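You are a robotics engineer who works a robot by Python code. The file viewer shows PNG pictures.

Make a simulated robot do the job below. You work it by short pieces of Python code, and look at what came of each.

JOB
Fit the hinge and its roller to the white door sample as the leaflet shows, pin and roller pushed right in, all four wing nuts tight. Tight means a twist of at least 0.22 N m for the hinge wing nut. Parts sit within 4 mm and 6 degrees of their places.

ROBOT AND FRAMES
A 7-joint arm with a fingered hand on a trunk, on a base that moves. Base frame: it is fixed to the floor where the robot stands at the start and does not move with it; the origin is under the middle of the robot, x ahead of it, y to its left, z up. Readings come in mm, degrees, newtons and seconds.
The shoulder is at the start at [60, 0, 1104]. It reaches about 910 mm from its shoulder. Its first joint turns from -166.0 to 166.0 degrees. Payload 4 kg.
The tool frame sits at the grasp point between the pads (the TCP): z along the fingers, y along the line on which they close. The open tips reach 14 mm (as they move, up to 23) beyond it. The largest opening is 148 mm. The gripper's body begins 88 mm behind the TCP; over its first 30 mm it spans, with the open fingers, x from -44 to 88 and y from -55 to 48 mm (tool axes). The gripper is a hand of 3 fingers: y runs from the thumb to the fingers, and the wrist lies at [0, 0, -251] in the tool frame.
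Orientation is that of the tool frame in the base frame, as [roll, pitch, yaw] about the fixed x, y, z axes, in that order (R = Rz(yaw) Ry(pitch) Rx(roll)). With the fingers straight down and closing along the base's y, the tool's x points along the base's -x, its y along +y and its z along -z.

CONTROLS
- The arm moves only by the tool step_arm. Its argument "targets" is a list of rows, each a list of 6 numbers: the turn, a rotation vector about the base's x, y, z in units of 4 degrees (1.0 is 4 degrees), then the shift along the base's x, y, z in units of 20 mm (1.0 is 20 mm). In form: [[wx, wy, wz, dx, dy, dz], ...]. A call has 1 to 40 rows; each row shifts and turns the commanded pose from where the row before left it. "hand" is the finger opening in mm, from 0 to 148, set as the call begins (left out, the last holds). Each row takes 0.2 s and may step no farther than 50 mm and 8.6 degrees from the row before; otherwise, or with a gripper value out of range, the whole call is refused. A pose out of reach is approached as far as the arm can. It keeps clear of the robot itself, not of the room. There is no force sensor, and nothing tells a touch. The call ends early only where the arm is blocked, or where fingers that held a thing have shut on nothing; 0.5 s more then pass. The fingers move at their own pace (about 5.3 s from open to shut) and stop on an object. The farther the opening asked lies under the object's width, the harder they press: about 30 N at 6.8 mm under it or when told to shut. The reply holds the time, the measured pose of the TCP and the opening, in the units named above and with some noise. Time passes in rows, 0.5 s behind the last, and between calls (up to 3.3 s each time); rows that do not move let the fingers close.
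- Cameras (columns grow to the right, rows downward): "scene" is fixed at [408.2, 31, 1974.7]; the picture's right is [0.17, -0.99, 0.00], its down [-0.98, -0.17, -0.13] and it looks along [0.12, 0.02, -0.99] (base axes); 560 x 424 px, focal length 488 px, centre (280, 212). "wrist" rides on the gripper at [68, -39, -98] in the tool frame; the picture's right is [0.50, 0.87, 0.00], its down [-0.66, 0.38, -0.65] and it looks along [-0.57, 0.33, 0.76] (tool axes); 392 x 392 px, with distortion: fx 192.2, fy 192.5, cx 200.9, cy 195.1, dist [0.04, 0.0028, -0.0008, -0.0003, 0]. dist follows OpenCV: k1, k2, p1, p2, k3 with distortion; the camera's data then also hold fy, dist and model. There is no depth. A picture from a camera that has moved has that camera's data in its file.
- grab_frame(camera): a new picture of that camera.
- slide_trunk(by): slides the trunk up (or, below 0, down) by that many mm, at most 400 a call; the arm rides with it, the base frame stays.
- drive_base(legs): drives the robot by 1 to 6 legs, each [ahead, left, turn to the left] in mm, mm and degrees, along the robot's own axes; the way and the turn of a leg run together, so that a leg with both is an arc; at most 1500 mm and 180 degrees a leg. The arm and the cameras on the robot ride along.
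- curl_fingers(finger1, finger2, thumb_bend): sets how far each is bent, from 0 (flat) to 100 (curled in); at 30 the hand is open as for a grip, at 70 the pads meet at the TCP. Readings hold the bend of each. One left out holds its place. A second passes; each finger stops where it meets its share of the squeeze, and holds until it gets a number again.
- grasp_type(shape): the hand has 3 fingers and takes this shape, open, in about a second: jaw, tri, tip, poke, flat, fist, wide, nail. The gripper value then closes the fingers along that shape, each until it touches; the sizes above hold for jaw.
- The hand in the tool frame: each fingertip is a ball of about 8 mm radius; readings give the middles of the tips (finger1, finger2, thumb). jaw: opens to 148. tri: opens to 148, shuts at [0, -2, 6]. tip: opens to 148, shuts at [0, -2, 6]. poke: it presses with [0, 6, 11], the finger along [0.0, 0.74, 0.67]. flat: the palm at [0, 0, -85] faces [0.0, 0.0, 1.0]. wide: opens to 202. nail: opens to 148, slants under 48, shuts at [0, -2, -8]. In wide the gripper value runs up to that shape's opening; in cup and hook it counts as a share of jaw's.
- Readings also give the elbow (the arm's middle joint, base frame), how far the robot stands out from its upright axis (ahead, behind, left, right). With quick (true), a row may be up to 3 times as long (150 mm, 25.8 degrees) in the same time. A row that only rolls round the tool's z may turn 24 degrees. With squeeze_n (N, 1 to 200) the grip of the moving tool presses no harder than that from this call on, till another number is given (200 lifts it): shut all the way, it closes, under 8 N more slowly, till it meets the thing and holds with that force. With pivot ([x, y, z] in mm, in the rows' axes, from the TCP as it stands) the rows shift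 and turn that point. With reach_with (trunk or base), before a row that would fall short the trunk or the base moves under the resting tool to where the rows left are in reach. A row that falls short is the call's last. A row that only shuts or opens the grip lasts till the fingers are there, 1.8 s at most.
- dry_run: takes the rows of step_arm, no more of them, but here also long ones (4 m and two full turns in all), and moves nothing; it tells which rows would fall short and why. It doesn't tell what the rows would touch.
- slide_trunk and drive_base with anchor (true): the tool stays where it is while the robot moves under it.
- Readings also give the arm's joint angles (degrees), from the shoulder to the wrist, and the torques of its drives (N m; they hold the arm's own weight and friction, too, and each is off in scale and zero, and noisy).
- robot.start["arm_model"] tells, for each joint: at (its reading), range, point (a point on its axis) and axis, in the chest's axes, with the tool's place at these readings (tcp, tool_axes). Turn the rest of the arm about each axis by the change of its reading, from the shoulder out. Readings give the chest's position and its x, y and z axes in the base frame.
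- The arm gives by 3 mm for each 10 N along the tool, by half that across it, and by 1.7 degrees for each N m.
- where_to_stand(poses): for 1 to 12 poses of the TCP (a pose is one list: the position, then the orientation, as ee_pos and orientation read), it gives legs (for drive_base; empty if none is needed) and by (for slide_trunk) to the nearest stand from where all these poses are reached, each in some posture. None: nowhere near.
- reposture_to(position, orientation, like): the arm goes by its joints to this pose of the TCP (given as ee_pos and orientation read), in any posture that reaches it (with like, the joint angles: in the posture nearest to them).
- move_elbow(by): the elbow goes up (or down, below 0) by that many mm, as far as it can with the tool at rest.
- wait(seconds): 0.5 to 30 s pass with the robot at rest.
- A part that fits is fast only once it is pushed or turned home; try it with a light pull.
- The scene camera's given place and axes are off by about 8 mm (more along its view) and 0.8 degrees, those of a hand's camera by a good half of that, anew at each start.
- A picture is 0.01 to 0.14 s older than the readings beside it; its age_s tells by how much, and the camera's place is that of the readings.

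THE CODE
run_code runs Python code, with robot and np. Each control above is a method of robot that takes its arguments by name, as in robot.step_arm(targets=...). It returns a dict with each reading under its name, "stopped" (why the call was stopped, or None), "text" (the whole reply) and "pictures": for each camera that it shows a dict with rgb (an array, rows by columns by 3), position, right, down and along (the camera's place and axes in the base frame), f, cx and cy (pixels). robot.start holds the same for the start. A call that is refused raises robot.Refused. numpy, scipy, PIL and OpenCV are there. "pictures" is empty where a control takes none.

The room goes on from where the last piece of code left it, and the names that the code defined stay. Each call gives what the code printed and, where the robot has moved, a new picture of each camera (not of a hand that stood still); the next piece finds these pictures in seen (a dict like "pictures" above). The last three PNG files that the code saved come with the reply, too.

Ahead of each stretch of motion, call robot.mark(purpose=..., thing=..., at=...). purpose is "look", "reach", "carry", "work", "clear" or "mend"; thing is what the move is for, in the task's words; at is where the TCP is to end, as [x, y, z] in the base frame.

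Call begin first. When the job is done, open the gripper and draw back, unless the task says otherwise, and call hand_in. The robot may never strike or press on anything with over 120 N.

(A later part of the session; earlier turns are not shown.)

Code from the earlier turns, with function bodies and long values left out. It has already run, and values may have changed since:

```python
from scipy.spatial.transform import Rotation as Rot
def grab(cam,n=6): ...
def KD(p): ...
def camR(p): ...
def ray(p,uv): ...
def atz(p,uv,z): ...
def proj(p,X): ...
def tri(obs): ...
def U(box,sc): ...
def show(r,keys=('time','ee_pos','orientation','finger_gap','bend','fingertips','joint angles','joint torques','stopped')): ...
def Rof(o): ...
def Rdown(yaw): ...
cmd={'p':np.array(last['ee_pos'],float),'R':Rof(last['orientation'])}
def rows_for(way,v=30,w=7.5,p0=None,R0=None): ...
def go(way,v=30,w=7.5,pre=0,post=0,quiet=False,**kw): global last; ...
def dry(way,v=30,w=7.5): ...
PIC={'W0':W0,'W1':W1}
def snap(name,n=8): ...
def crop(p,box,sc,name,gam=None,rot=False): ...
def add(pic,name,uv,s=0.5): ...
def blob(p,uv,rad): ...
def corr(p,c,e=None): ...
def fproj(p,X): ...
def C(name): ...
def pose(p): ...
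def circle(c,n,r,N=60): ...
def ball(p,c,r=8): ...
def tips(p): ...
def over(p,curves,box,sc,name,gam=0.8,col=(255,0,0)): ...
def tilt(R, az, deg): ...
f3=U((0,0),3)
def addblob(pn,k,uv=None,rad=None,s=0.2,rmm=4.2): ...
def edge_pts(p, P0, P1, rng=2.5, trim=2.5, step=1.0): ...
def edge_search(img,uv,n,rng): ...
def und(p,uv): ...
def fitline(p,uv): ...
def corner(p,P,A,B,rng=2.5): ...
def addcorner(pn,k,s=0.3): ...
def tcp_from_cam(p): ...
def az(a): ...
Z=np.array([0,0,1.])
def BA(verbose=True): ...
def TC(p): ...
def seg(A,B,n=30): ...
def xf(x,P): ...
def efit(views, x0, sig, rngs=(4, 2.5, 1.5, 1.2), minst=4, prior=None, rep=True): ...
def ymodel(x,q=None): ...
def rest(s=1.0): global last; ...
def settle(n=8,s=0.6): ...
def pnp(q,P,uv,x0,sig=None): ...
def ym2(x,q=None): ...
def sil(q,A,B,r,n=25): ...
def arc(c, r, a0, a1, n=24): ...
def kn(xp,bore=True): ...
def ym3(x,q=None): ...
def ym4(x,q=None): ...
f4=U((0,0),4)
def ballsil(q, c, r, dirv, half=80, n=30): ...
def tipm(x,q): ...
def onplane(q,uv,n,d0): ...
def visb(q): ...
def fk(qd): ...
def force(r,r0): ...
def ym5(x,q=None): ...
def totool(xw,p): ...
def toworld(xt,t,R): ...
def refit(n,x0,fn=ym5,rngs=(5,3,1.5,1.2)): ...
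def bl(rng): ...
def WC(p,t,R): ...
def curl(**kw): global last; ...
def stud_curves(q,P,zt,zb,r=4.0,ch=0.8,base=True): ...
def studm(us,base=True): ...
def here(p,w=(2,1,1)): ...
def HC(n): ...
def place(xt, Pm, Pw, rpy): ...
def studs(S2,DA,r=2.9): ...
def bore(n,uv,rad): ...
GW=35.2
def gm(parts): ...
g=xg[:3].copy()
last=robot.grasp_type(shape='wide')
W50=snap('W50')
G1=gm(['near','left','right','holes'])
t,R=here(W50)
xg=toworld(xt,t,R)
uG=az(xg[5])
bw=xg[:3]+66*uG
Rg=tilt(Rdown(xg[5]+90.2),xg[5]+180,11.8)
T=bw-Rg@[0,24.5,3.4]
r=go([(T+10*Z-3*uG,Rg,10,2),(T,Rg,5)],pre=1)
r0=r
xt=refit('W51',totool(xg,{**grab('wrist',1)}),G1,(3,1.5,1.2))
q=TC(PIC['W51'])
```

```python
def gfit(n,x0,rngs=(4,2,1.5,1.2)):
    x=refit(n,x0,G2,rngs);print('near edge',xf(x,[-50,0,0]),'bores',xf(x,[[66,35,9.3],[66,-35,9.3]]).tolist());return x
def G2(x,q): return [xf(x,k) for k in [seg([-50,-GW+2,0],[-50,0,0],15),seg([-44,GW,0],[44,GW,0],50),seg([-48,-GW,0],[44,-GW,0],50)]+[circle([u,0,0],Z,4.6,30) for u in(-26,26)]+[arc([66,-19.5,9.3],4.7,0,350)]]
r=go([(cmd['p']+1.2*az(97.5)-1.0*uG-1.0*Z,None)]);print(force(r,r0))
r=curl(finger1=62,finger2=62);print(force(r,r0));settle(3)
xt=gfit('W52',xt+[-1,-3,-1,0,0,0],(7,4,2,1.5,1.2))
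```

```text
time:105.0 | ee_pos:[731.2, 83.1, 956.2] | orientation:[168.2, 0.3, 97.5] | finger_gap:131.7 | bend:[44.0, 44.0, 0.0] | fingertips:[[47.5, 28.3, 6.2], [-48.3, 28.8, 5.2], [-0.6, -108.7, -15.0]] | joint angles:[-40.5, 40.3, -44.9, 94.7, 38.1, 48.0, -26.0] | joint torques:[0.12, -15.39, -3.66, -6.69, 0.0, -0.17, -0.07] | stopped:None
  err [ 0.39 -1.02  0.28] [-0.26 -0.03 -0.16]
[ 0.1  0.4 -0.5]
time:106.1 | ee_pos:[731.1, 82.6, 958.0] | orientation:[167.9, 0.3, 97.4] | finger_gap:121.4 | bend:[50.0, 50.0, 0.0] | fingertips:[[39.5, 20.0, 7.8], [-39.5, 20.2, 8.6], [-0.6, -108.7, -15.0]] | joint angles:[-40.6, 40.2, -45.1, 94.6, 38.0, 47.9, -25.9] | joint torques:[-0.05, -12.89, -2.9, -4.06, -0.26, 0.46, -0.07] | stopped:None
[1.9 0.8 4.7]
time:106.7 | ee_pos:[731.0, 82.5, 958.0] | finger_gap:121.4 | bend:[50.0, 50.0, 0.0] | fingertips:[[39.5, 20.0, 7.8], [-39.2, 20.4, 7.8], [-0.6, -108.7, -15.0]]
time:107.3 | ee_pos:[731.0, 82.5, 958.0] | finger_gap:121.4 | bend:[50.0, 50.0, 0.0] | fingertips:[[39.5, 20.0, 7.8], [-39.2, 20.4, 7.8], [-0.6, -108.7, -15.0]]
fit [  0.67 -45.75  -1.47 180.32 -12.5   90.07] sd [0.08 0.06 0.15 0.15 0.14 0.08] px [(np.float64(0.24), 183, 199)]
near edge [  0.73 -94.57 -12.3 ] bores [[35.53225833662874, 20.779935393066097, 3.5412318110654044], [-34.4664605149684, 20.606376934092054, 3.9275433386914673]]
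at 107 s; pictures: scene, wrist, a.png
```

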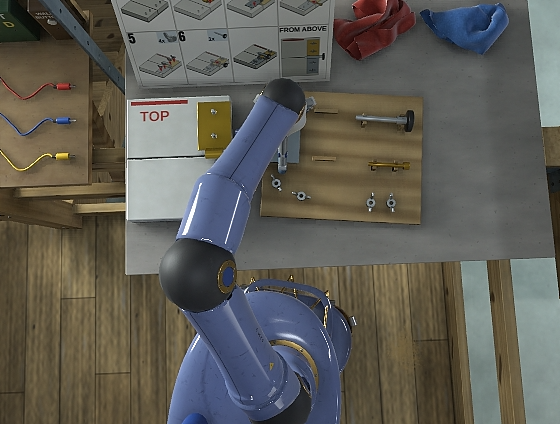

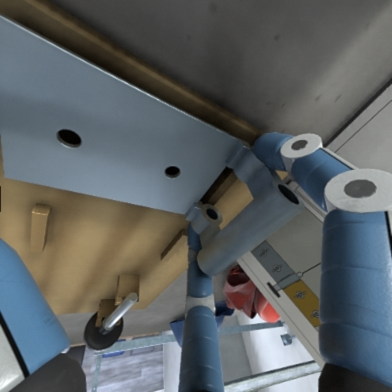

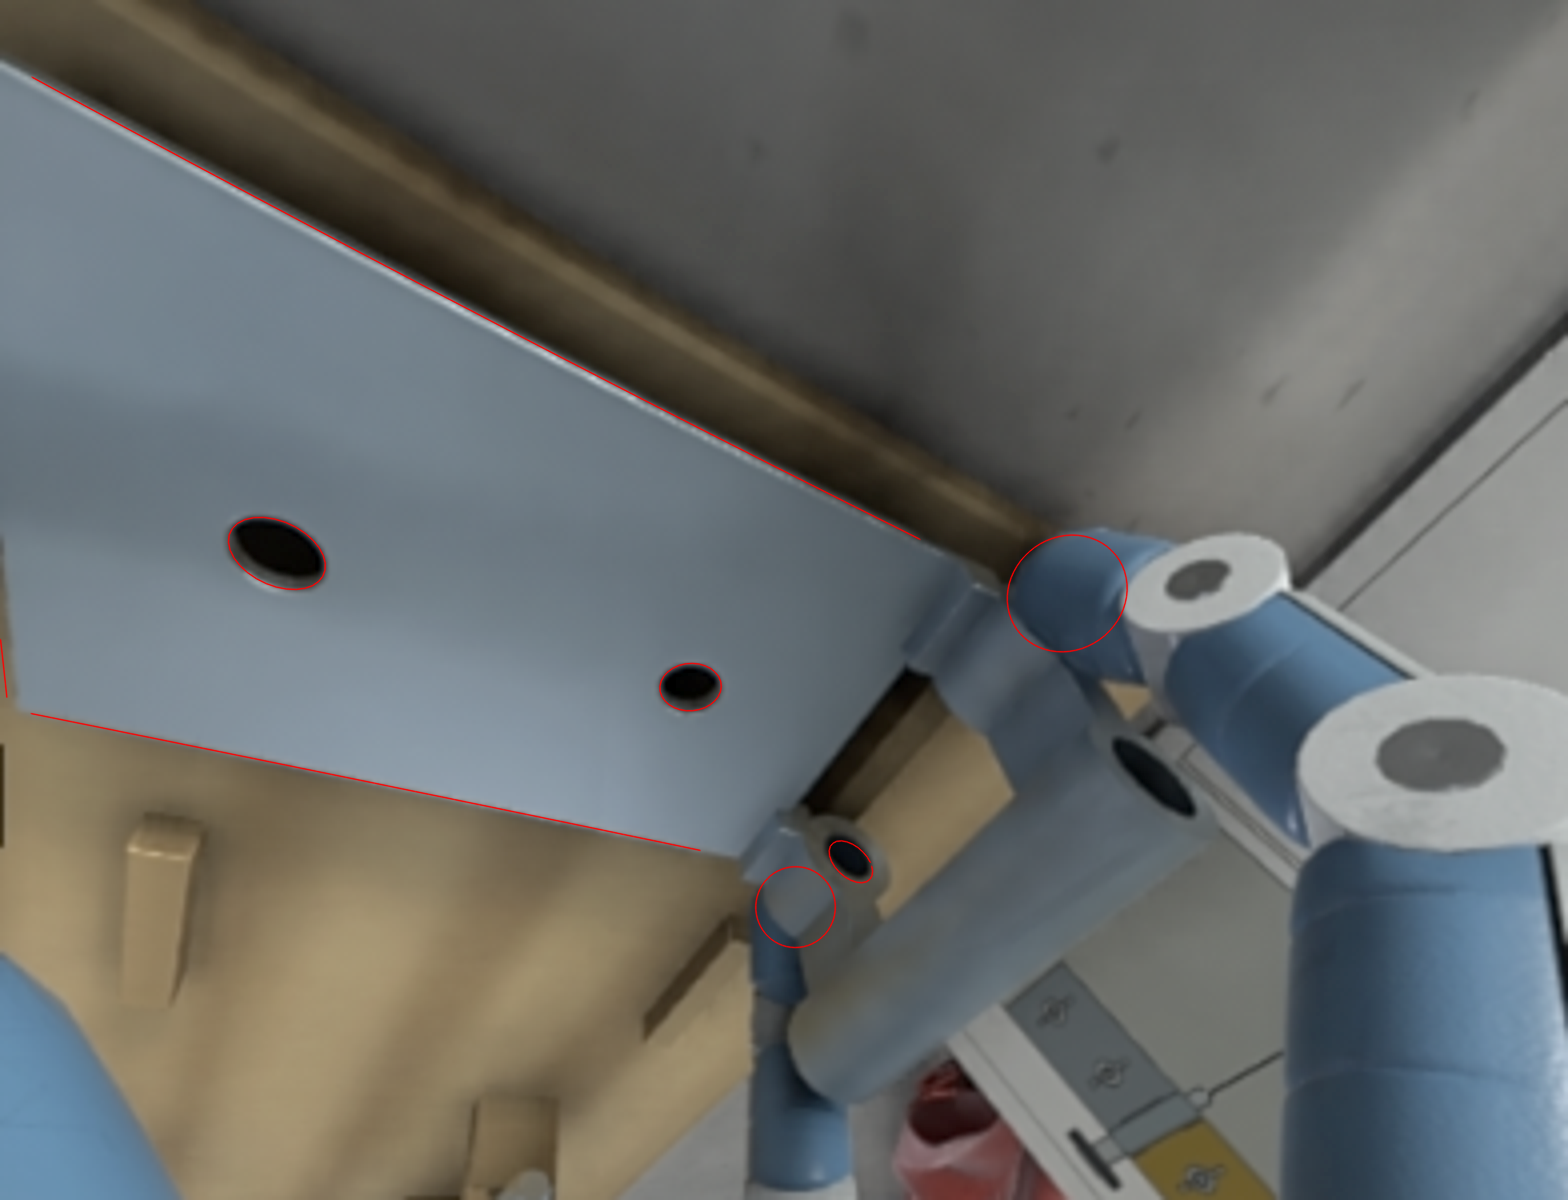

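```python
def G2(x,q): return [xf(x,k) for k in [seg([-42,GW,0],[44,GW,0],50),seg([-48,-GW,0],[44,-GW,0],50)]+[circle([u,0,0],Z,4.6,30) for u in(-26,26)]+[arc([66,-19.5,9.3],4.7,0,350)]]
r=go([(cmd['p']-3.5*uG+3.0*Z,None,2.5)]);print(force(r,r0))
xt=gfit('W53',xt+[0,-2,0,0,0,0])
r=curl(thumb_bend=14);print(force(r,r0));settle(3);print(force(last,r0))
xt=gfit('W54',xt)
```

```text
time:108.0 | ee_pos:[726.4, 82.5, 957.6] | orientation:[168.3, 0.4, 97.5] | finger_gap:119.4 | bend:[51.0, 51.0, 0.0] | fingertips:[[39.0, 17.9, 8.3], [-39.2, 18.8, 9.2], [-0.6, -108.7, -15.0]] | joint angles:[-41.0, 39.7, -45.2, 95.4, 37.7, 47.8, -25.8] | joint torques:[0.28, -14.77, -3.92, -7.79, 0.05, -0.06, -0.07] | stopped:None
  err [-0.94 -1.16 -1.32] [-0.37  0.05 -0.16]
[ 0.5  0.1 -1.8]
fit [ -1.11 -47.2   -1.14 180.37 -12.7   88.52] sd [0.09 0.07 0.16 0.16 0.15 0.08] px [(np.float64(0.26), 184, 184)]
near edge [ -2.37 -95.96 -12.13] bores [[35.53779063733716, 18.35309008535546, 4.077154571089137], [-34.4398823258542, 20.066254255632344, 4.513451697274347]]
time:109.3 | ee_pos:[726.9, 82.7, 958.9] | orientation:[168.9, 0.2, 97.5] | finger_gap:115.3 | bend:[50.0, 50.0, 19.0] | fingertips:[[38.5, 17.9, 8.2], [-38.4, 20.4, 9.3], [0.3, -105.1, -5.9]] | joint angles:[-40.8, 40.0, -45.2, 94.7, 37.5, 48.9, -25.6] | joint torques:[0.78, -15.12, -3.74, -7.23, 0.06, -0.06, -0.13] | stopped:None
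[ 0.5  0.2 -1.2]
time:109.9 | ee_pos:[727.3, 82.9, 958.5] | finger_gap:116.2 | bend:[51.0, 51.0, 17.0] | fingertips:[[39.4, 17.6, 9.6], [-38.4, 20.4, 9.3], [-0.4, -106.0, -7.7]]
time:110.5 | ee_pos:[727.2, 82.9, 958.5] | finger_gap:116.0 | bend:[51.0, 51.0, 17.0] | fingertips:[[39.4, 17.6, 9.6], [-38.4, 20.4, 9.3], [0.0, -106.1, -6.9]]
time:111.1 | ee_pos:[727.2, 82.9, 958.5] | finger_gap:116.0 | bend:[51.0, 51.0, 16.0] | fingertips:[[39.4, 17.6, 9.6], [-38.4, 20.4, 9.3], [0.0, -106.1, -6.9]]
[ 0.1  0.1 -1.5]
fit [ -0.91 -47.    -0.81 180.08 -12.71  88.55] sd [0.09 0.06 0.17 0.17 0.17 0.08] px [(np.float64(0.26), 179, 184)]
near edge [ -2.15 -95.76 -11.81] bores [[35.74892484140777, 18.52939412810855, 4.5876418786976565], [-34.22907168355063, 20.281750052658325, 4.683824343865513]]
at 111 s; pictures: scene, wrist, a.png
```

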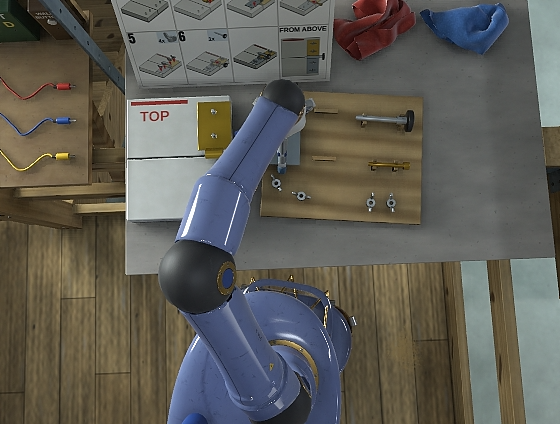

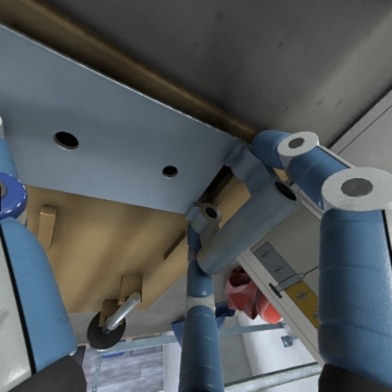

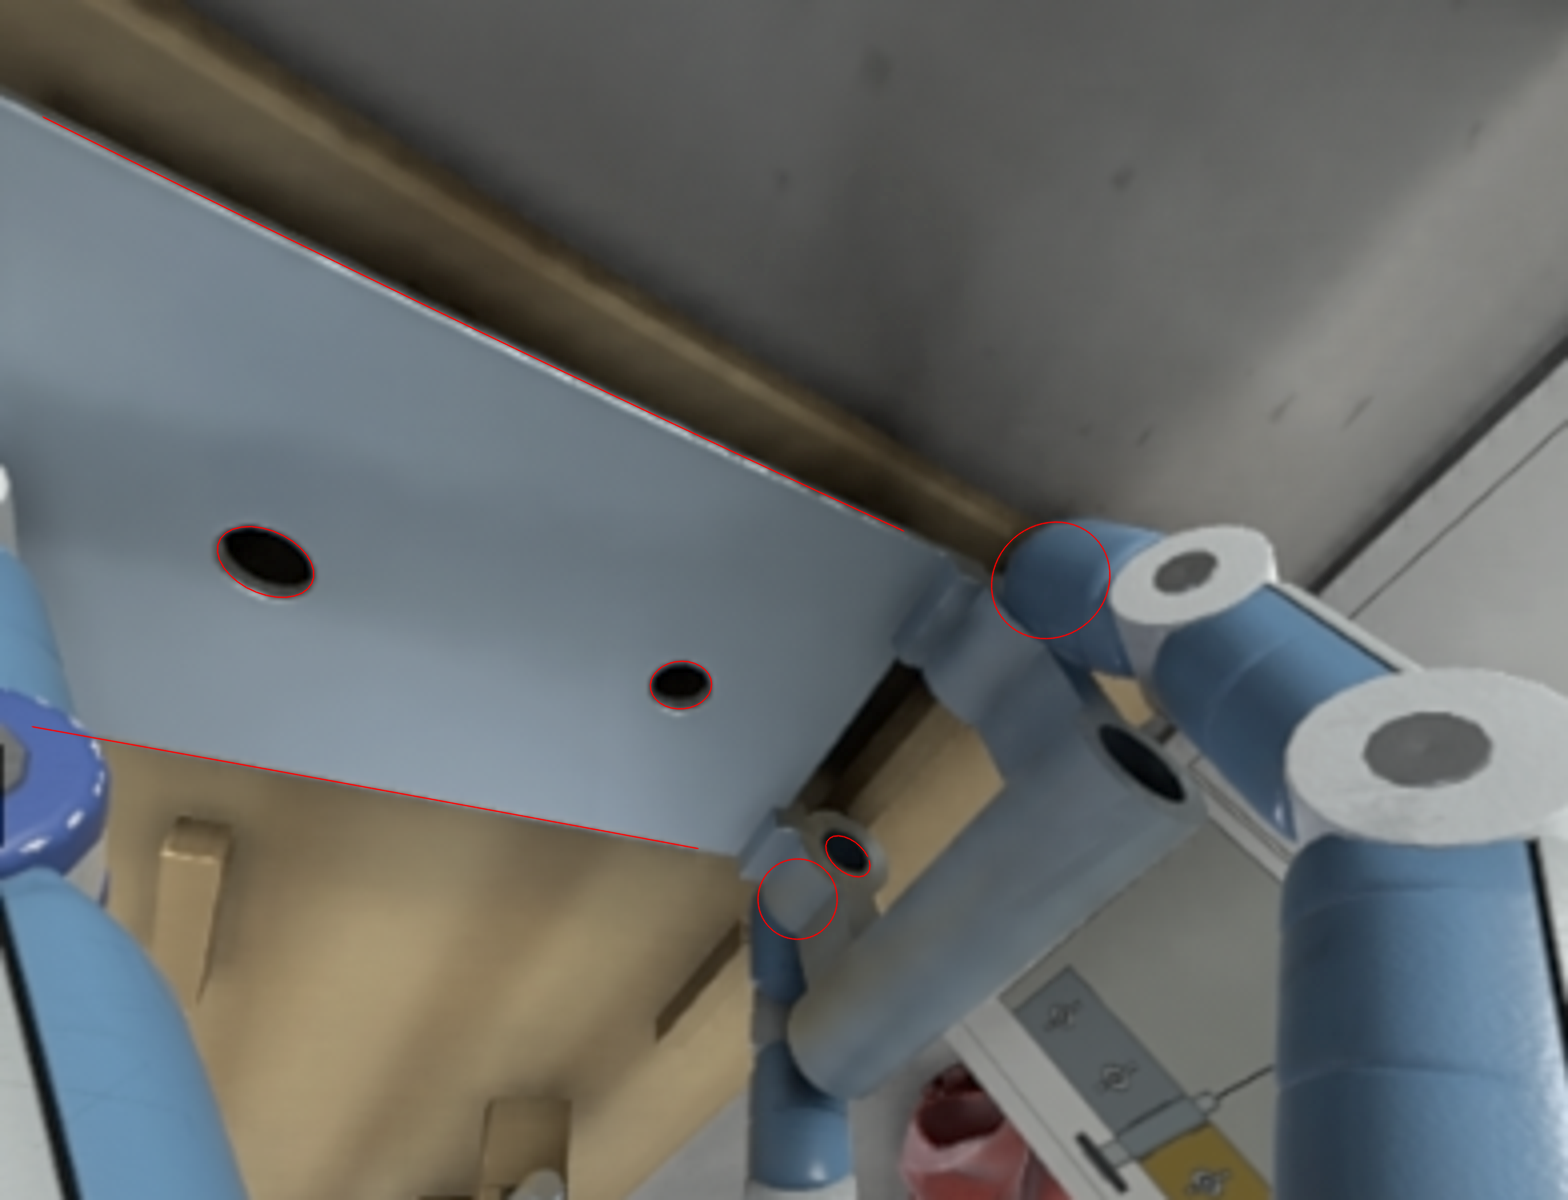

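```python
def G2(x,q): return [xf(x,k) for k in [seg([-42,GW,0],[44,GW,0],50),seg([-32,-GW,0],[44,-GW,0],50)]+[circle([u,0,0],Z,4.6,30) for u in(-26,26)]+[arc([66,-19.5,9.3],4.7,0,350)]]
r=curl(thumb_bend=23);print(force(r,r0));settle(3);print(force(last,r0))
xt=gfit('W55',xt)
```

```text
time:112.1 | ee_pos:[725.9, 83.6, 961.1] | orientation:[169.3, 0.1, 97.6] | finger_gap:112.0 | bend:[49.0, 49.0, 27.0] | fingertips:[[39.1, 22.9, 9.2], [-38.5, 24.0, 9.2], [0.5, -96.7, -0.4]] | joint angles:[-40.7, 40.1, -45.4, 94.2, 37.2, 49.7, -25.3] | joint torques:[0.69, -13.3, -3.24, -6.33, 0.18, -0.47, -0.07] | stopped:None
[-2.3 -0.   4. ]
time:112.7 | ee_pos:[725.9, 83.6, 961.2] | finger_gap:112.0 | bend:[49.0, 49.0, 27.0] | fingertips:[[39.1, 22.9, 9.2], [-38.5, 24.0, 9.2], [0.5, -96.7, -0.4]]
[-2.5 -0.2  3.8]
fit [ -0.9  -49.91   0.65 180.5   -9.88  88.37] sd [0.18 0.12 0.34 0.3  0.19 0.09] px [(np.float64(0.22), 127, 184)]
near edge [ -2.3  -99.15  -7.93] bores [[35.90482548844396, 15.734824807383973, 2.5146193361201563], [-34.06709541646473, 17.624878971542728, 3.112933746567845]]
at 113 s; pictures: scene, wrist, a.png
```

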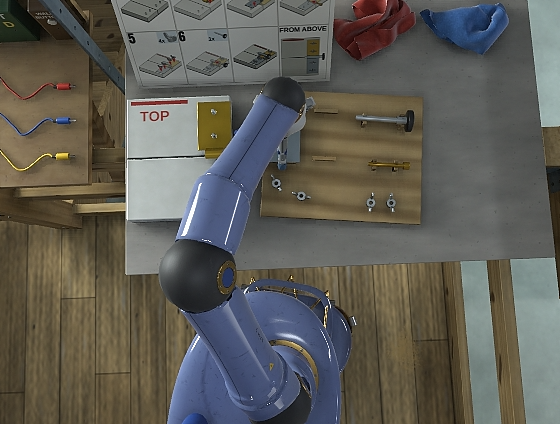

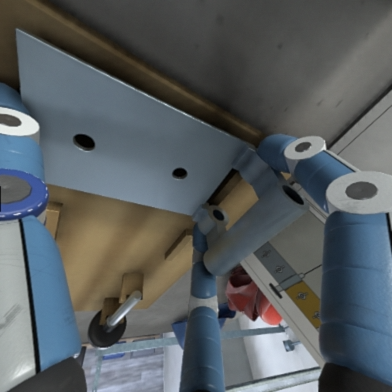

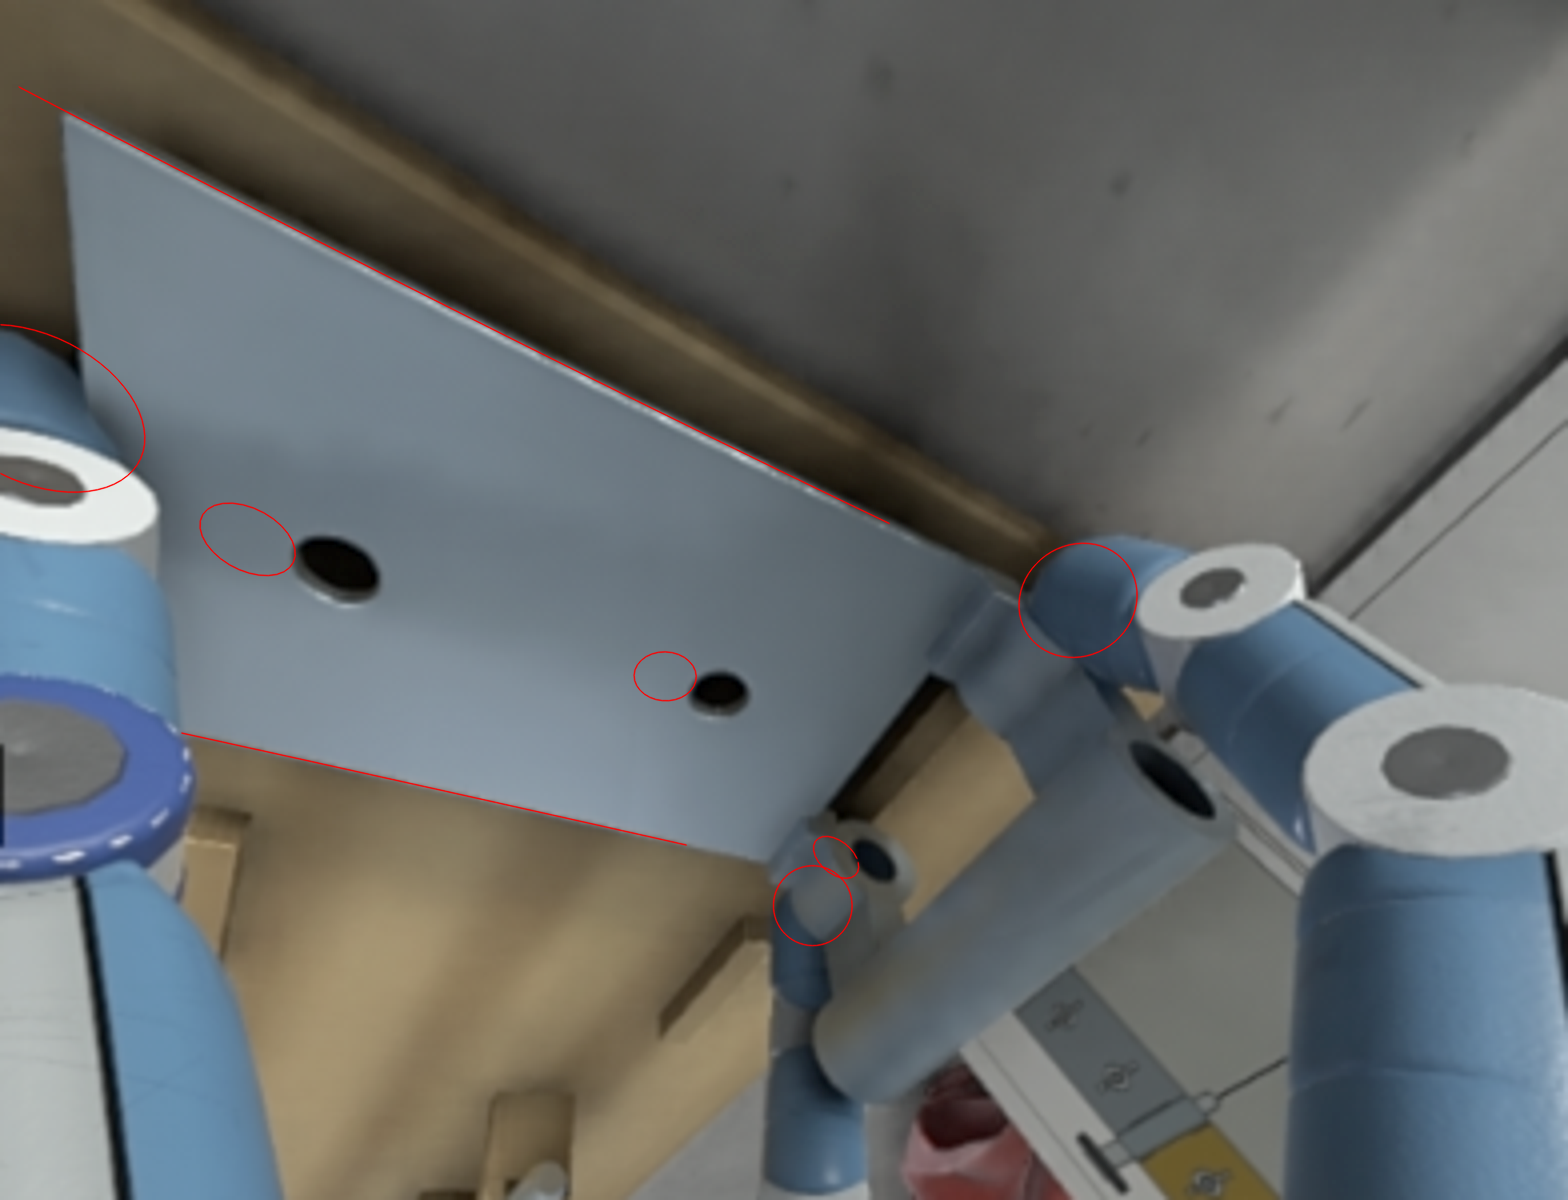

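```python
def G2(x,q): return [xf(x,k) for k in [seg([-50,17,0],[-50,GW-2,0],12),seg([-48,GW,0],[44,GW,0],50),seg([-30,-GW,0],[44,-GW,0],50)]+[circle([u,0,0],Z,4.6,30) for u in(-26,26)]+[arc([66,-19.5,9.3],4.7,0,350)]]
xt=efit([(TC(PIC['W55']),G2)],[-0.3,-41.5,2,180,-10.5,89],[9]*6,rngs=(5,3,1.5,1.2));print(xf(xt,[[-50,0,0],[66,35,9.3],[66,-35,9.3]]))
robot.mark(purpose='carry',thing='grey hinge leaf',at=[600,208,988])
r=go([(cmd['p']+11*Z,None,2.8)]);print(force(r,r0))
xt=gfit('W56',xt)
```

```text
fit [ -0.76 -41.04   2.42 180.28 -10.47  88.57] sd [0.1  0.06 0.17 0.18 0.19 0.08] px [(np.float64(0.23), 184, 196)]
[[ -1.99 -90.19  -6.66]
 [ 35.85  24.69   5.1 ]
 [-34.13  26.37   5.44]]
time:113.9 | ee_pos:[726.0, 82.1, 968.6] | orientation:[168.8, 0.2, 97.4] | finger_gap:106.1 | bend:[51.0, 51.0, 32.0] | fingertips:[[38.7, 16.5, 7.7], [-38.8, 17.1, 7.4], [0.3, -98.6, -3.0]] | joint angles:[-41.2, 38.9, -45.9, 94.6, 36.6, 49.7, -25.0] | joint torques:[-0.06, -15.25, -3.9, -6.91, 0.1, -0.35, -0.11] | stopped:None
  err [-1.34 -1.56 -1.32] [-0.24  0.57 -0.26]
[-0.9  0.1 -0.3]
fit [  0.77 -41.26   4.29 181.94  -7.17  89.14] sd [0.25 0.14 0.51 0.43 0.37 0.13] px [(np.float64(0.35), 114, 196)]
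near edge [  0.03 -90.86  -1.94] bores [[36.42787400457622, 25.010146690265103, 2.1281855398834173], [-33.52873784905204, 25.75993400366606, 4.475583449370123]]
at 114 s; pictures: scene, wrist, a.png
```

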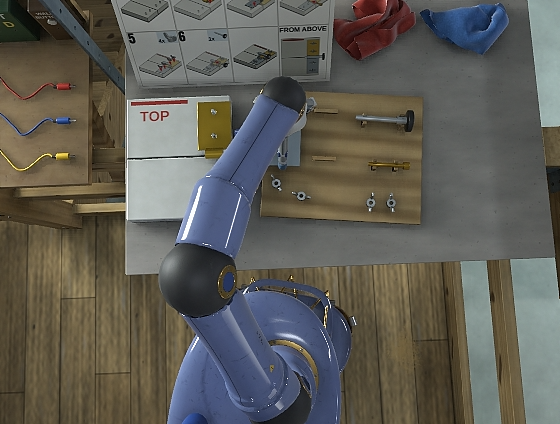

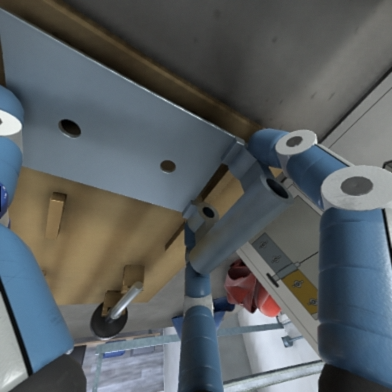

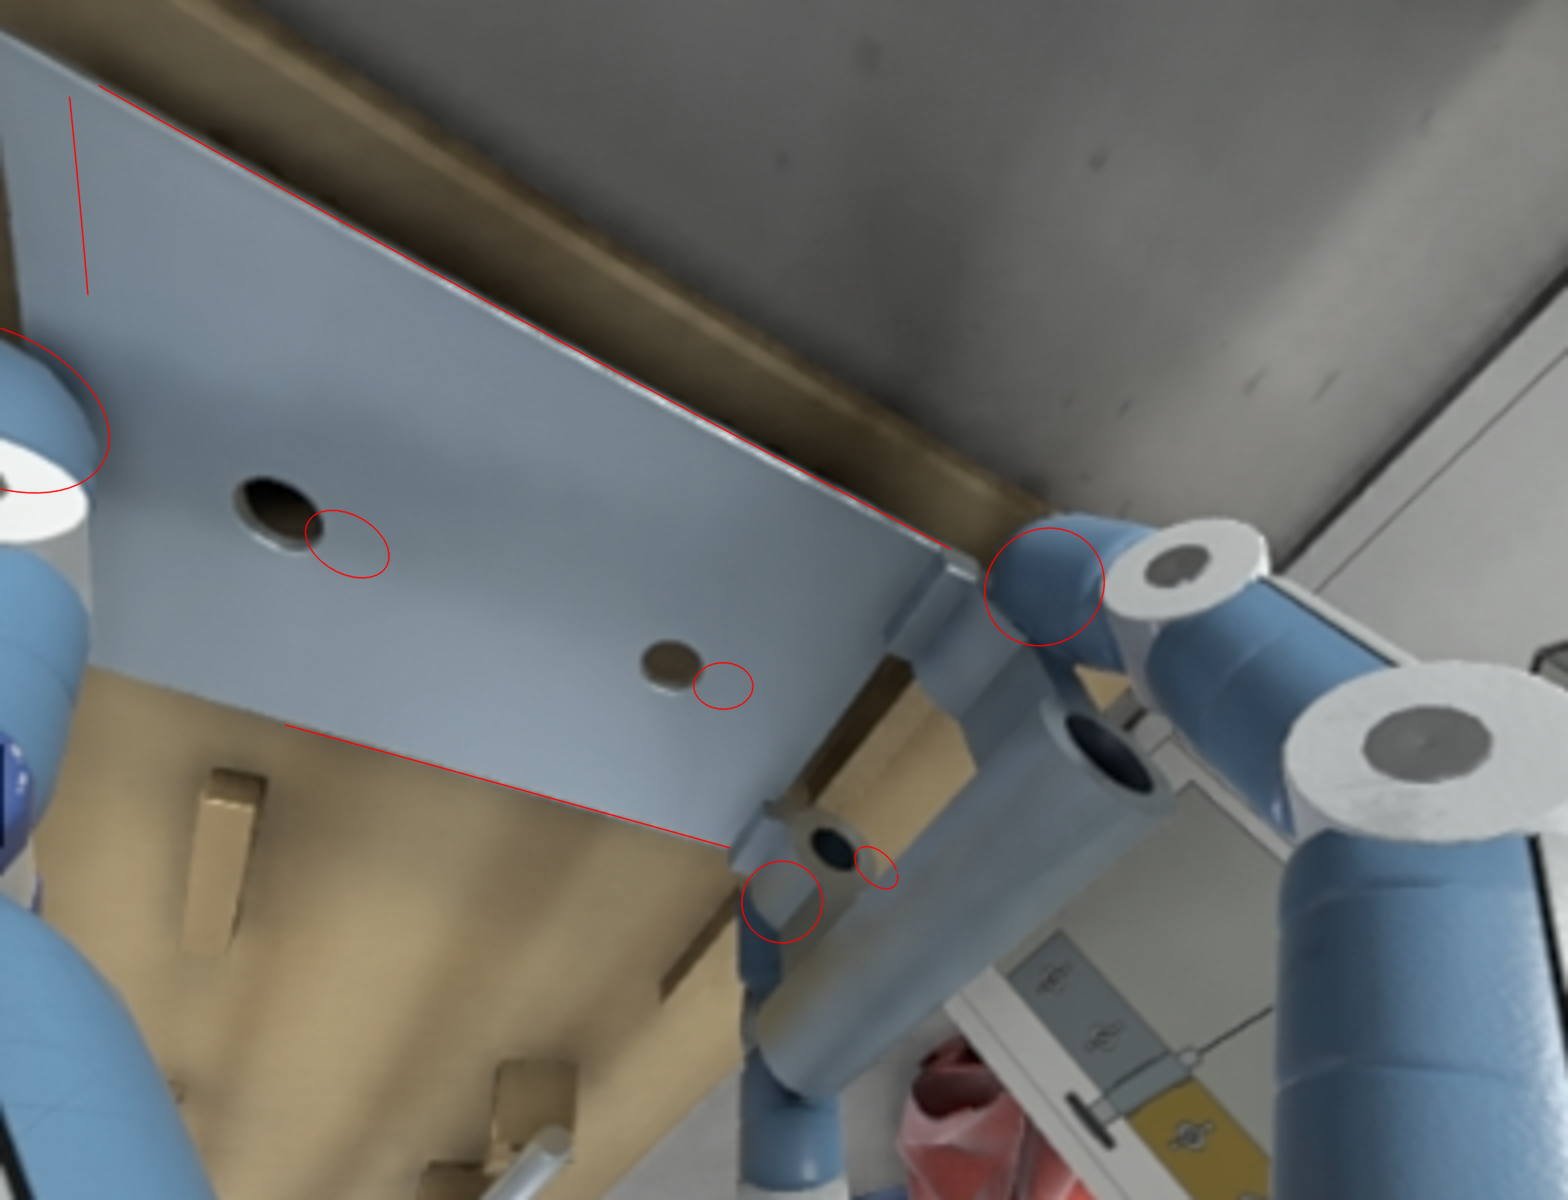

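```python
def G2(x,q): return [xf(x,k) for k in [seg([-42,GW,0],[44,GW,0],50),seg([-30,-GW,0],[44,-GW,0],50)]+[circle([u,0,0],Z,4.6,30) for u in(-26,26)]+[arc([66,-19.5,9.3],4.7,0,350)]]
q=TC(PIC['W56']);xt=pnp(q,[[-26,0,0],[26,0,0],[66,-19.5,9.3],[66,35,38]],[f4(279,514),f4(671,666),f4(835,850),f4(1110,755)],xt,[9,9,9,.3,9,1])
xt=efit([(q,G2)],xt,[9]*6);t,R=here(PIC['W56']);xg=toworld(xt,t,R);print(xg,xf(xt,[[66,35,9.3],[66,-35,9.3]]))
BT=np.array([0.3,18,4.0])
bw=cmd['p']+cmd['R']@BT;uG=az(8.3);ne=xf(xg,[-50,0,-2.5]);print(bw,ne)
def swing(b,piv,deg): return piv+Rot.from_rotvec(-az(98.3)*deg,degrees=True).as_matrix()@(b-piv)
robot.mark(purpose='mend',thing='grey hinge leaf',at=[722,82,990])
Rl=tilt(Rdown(97.7),7.7,3)
b1=swing(bw,ne,8)
r=go([(b1-Rl@BT,Rl,6,3)]);print(force(r,r0))
r=curl(thumb_bend=62);settle(6)
W57=snap('W57');crop(W57,(0,0,392,300),4,'a.png',0.8)
```

```text
pnp [ -0.38 -49.74   5.91 181.77  -6.9   88.56] 0.99
fit [ -0.59 -49.62   6.01 180.09  -6.47  88.96] sd [0.09 0.07 0.18 0.18 0.21 0.09] px [(np.float64(0.24), 183, 184)]
[680.09  75.72 953.76  -0.3   -4.79   8.51] [[ 35.6   16.37   4.15]
 [-34.39  17.63   4.25]]
[745.57  86.42 969.68] [631.02  68.37 947.09]
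time:115.4 | ee_pos:[724.7, 82.2, 990.1] | orientation:[-177.2, 0.5, 97.5] | finger_gap:102.5 | bend:[51.0, 51.0, 31.0] | fingertips:[[38.9, 17.1, 7.7], [-37.7, 19.2, 8.0], [0.1, -94.0, -0.4]] | joint angles:[-35.3, 46.3, -45.2, 76.0, 31.5, 73.4, -18.7] | joint torques:[0.43, -17.86, -3.94, -7.55, -0.02, 0.05, -0.15] | stopped:None
  err [ 0.92 -0.92 -0.44] [-0.47 -0.26 -0.2 ]
[ 0.5  0.2 -4.7]
time:116.5 | ee_pos:[724.7, 82.1, 990.0] | orientation:[-177.2, 0.4, 97.5] | finger_gap:41.1 | bend:[51.0, 51.0, 62.0] | fingertips:[[38.9, 17.1, 7.7], [-37.7, 19.2, 8.0], [-0.8, -24.0, 6.5]] | joint angles:[-35.4, 46.3, -45.2, 76.1, 31.5, 73.4, -18.7] | joint torques:[0.16, -17.81, -4.28, -7.76, -0.02, 0.06, -0.09] | stopped:None
time:117.1 | ee_pos:[724.7, 82.1, 990.0] | finger_gap:40.8 | bend:[51.0, 51.0, 62.0] | fingertips:[[38.9, 17.1, 7.7], [-37.7, 19.2, 8.0], [0.1, -23.9, 5.8]]
time:117.7 | ee_pos:[724.7, 82.1, 990.0] | finger_gap:40.8 | bend:[51.0, 51.0, 62.0] | fingertips:[[38.9, 17.1, 7.7], [-37.7, 19.2, 8.0], [0.1, -23.9, 5.8]]
at 118 s; pictures: scene, wrist, a.png
```

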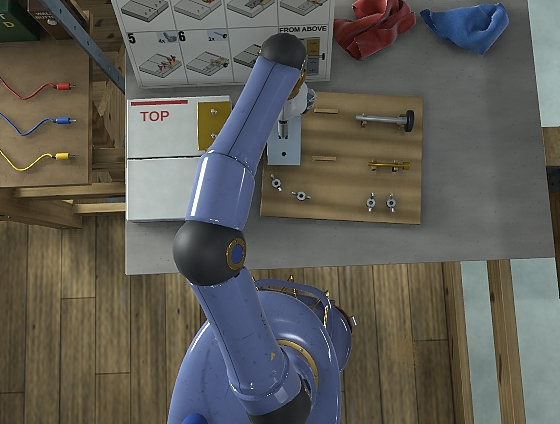

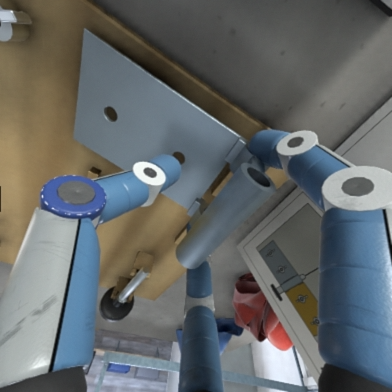

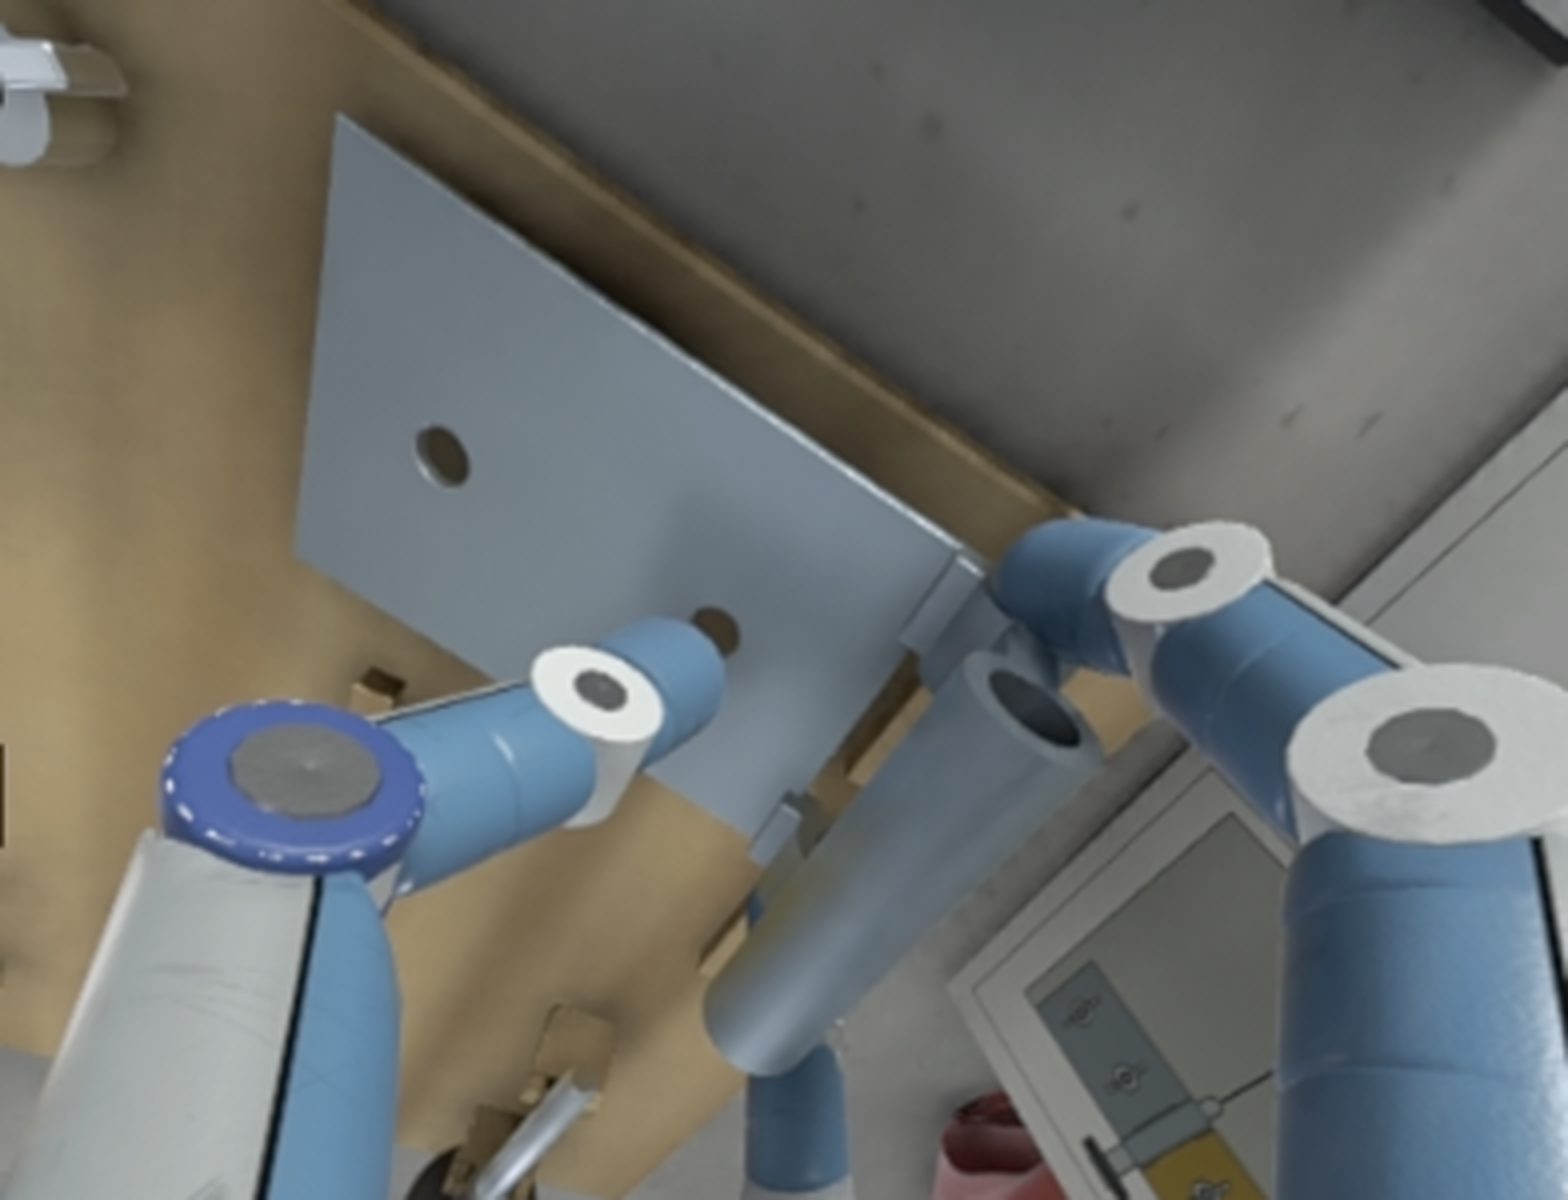

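```python
def G3(x,q): return [xf(x,k) for k in [seg([-50,-GW+2,0],[-50,GW-2,0],30),seg([-48,GW,0],[44,GW,0],50),seg([-48,-GW,0],[-20,-GW,0],20),circle([-26,0,0],Z,4.6,30),arc([66,35,38],6.2,0,350)]]
q=TC(W57);xt=pnp(q,[[-50,GW,0],[-50,-GW,0],[-26,0,0],[26,0,0],[66,35,38]],[f4(337,111),f4(294,556),f4(442,457),f4(712,633),f4(1035,707)],[0,-43,31,180,16,89])
def g3fit(n,x0,rngs=(5,3,1.5,1.2)):
    x=refit(n,x0,G3,rngs);print('tube',xf(x,[66,0,38]),'bores',xf(x,[[66,35,9.3],[66,-35,9.3]]).round(1).tolist());return x
r=curl(thumb_bend=78);settle(4)
xt=g3fit('W58',xt)
```

```text
pnp [ -1.1  -42.76  30.99 179.03  17.58  87.98] 0.93
time:118.6 | ee_pos:[724.7, 82.1, 989.9] | orientation:[-177.2, 0.4, 97.5] | finger_gap:27.2 | bend:[51.0, 51.0, 82.0] | fingertips:[[38.9, 17.1, 7.7], [-37.7, 19.2, 8.0], [0.3, 5.2, -3.6]] | joint angles:[-35.4, 46.3, -45.2, 76.1, 31.5, 73.3, -18.7] | joint torques:[0.56, -17.66, -4.21, -8.04, -0.05, 0.14, -0.08] | stopped:None
time:119.2 | ee_pos:[724.7, 82.1, 989.9] | finger_gap:27.2 | bend:[51.0, 51.0, 82.0] | fingertips:[[38.9, 17.1, 7.7], [-37.7, 19.2, 8.0], [0.3, 5.2, -3.6]]
fit [ -1.01 -42.64  31.4  179.5   17.09  88.14] sd [0.07 0.06 0.2  0.09 0.21 0.07] px [(np.float64(0.23), 154, 154)]
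tube [  1.01   9.24 -24.31] bores [[36.0, 16.6, 3.4], [-34.0, 18.7, 2.8]]
at 119 s; pictures: scene, wrist, a.png
```

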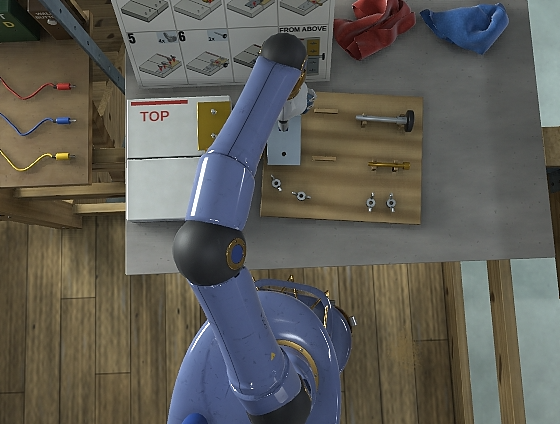

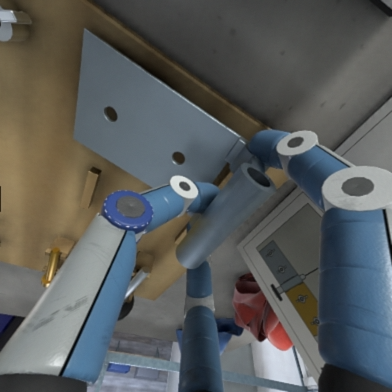

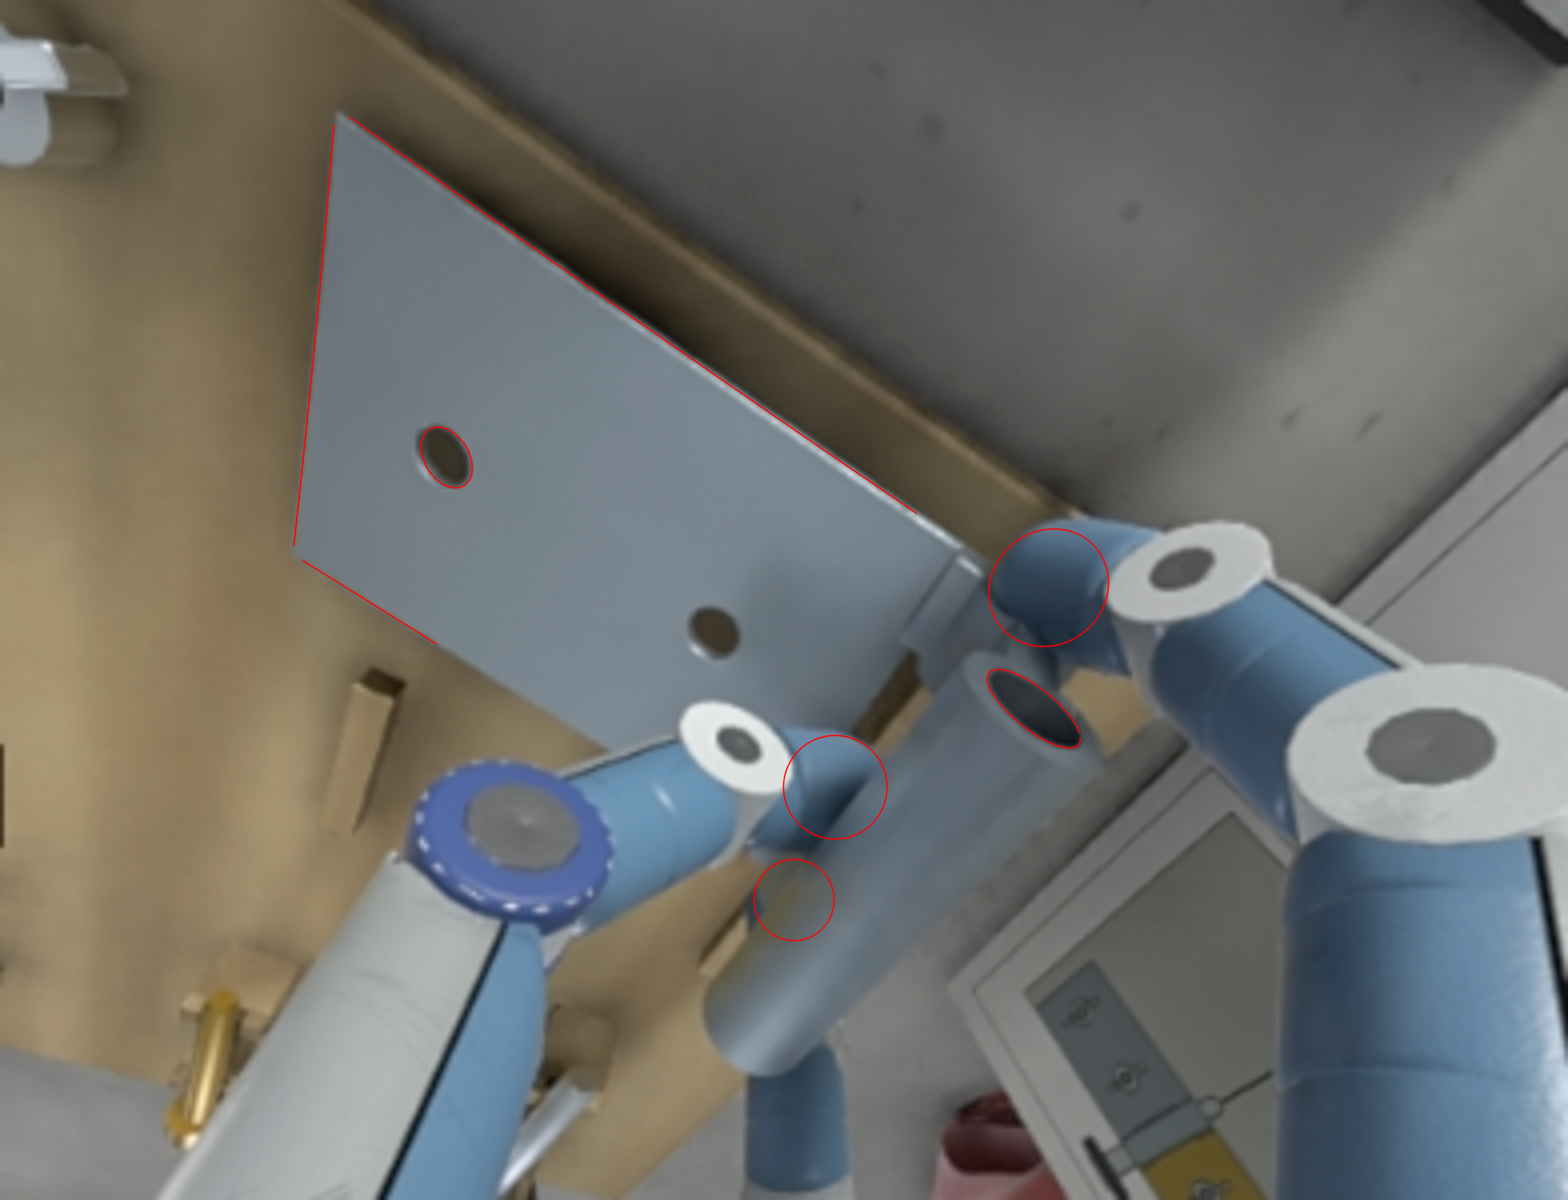

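```python
def G3(x,q): return [xf(x,k) for k in [seg([-50,-GW+2,0],[-50,GW-2,0],30),seg([-48,GW,0],[44,GW,0],50),seg([-48,-GW,0],[0,-GW,0],25),circle([-26,0,0],Z,4.6,30),circle([26,0,0],Z,4.6,30),arc([66,35,38],6.2,0,350)]]
r=curl(thumb_bend=84);settle(4);print(force(last,r0))
xt=g3fit('W59',xt)
```

```text
time:120.4 | ee_pos:[724.9, 82.4, 990.4] | orientation:[-177.0, 0.4, 97.6] | finger_gap:27.5 | bend:[51.0, 51.0, 89.0] | fingertips:[[38.9, 17.1, 7.7], [-37.6, 21.2, 8.1], [-0.2, 11.4, -8.3]] | joint angles:[-35.2, 46.5, -45.2, 75.5, 31.5, 74.0, -18.6] | joint torques:[0.67, -18.03, -4.27, -7.83, -0.2, 0.1, -0.06] | stopped:None
time:121.0 | ee_pos:[725.0, 82.3, 990.3] | finger_gap:27.5 | bend:[51.0, 51.0, 88.0] | fingertips:[[39.1, 18.0, 8.5], [-37.6, 21.2, 8.1], [-0.2, 11.4, -8.3]]
time:121.6 | ee_pos:[725.0, 82.3, 990.4] | finger_gap:27.5 | bend:[51.0, 51.0, 89.0] | fingertips:[[38.3, 17.2, 8.9], [-37.6, 21.2, 8.1], [-0.2, 11.4, -8.3]]
time:122.2 | ee_pos:[725.0, 82.3, 990.4] | finger_gap:27.5 | bend:[51.0, 51.0, 89.0] | fingertips:[[38.3, 17.2, 8.9], [-37.6, 21.2, 8.1], [-0.2, 11.4, -8.3]]
[ 0.9  0.4 -6.3]
fit [ -3.31 -43.79  25.53 177.05  16.3   85.32] sd [0.1  0.15 0.34 0.17 0.42 0.15] px [(np.float64(0.37), 99, 189)]
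tube [  2.94   8.57 -29.42] bores [[37.0, 14.4, -0.2], [-32.8, 19.1, -3.6]]
at 122 s; pictures: scene, wrist, a.png
```

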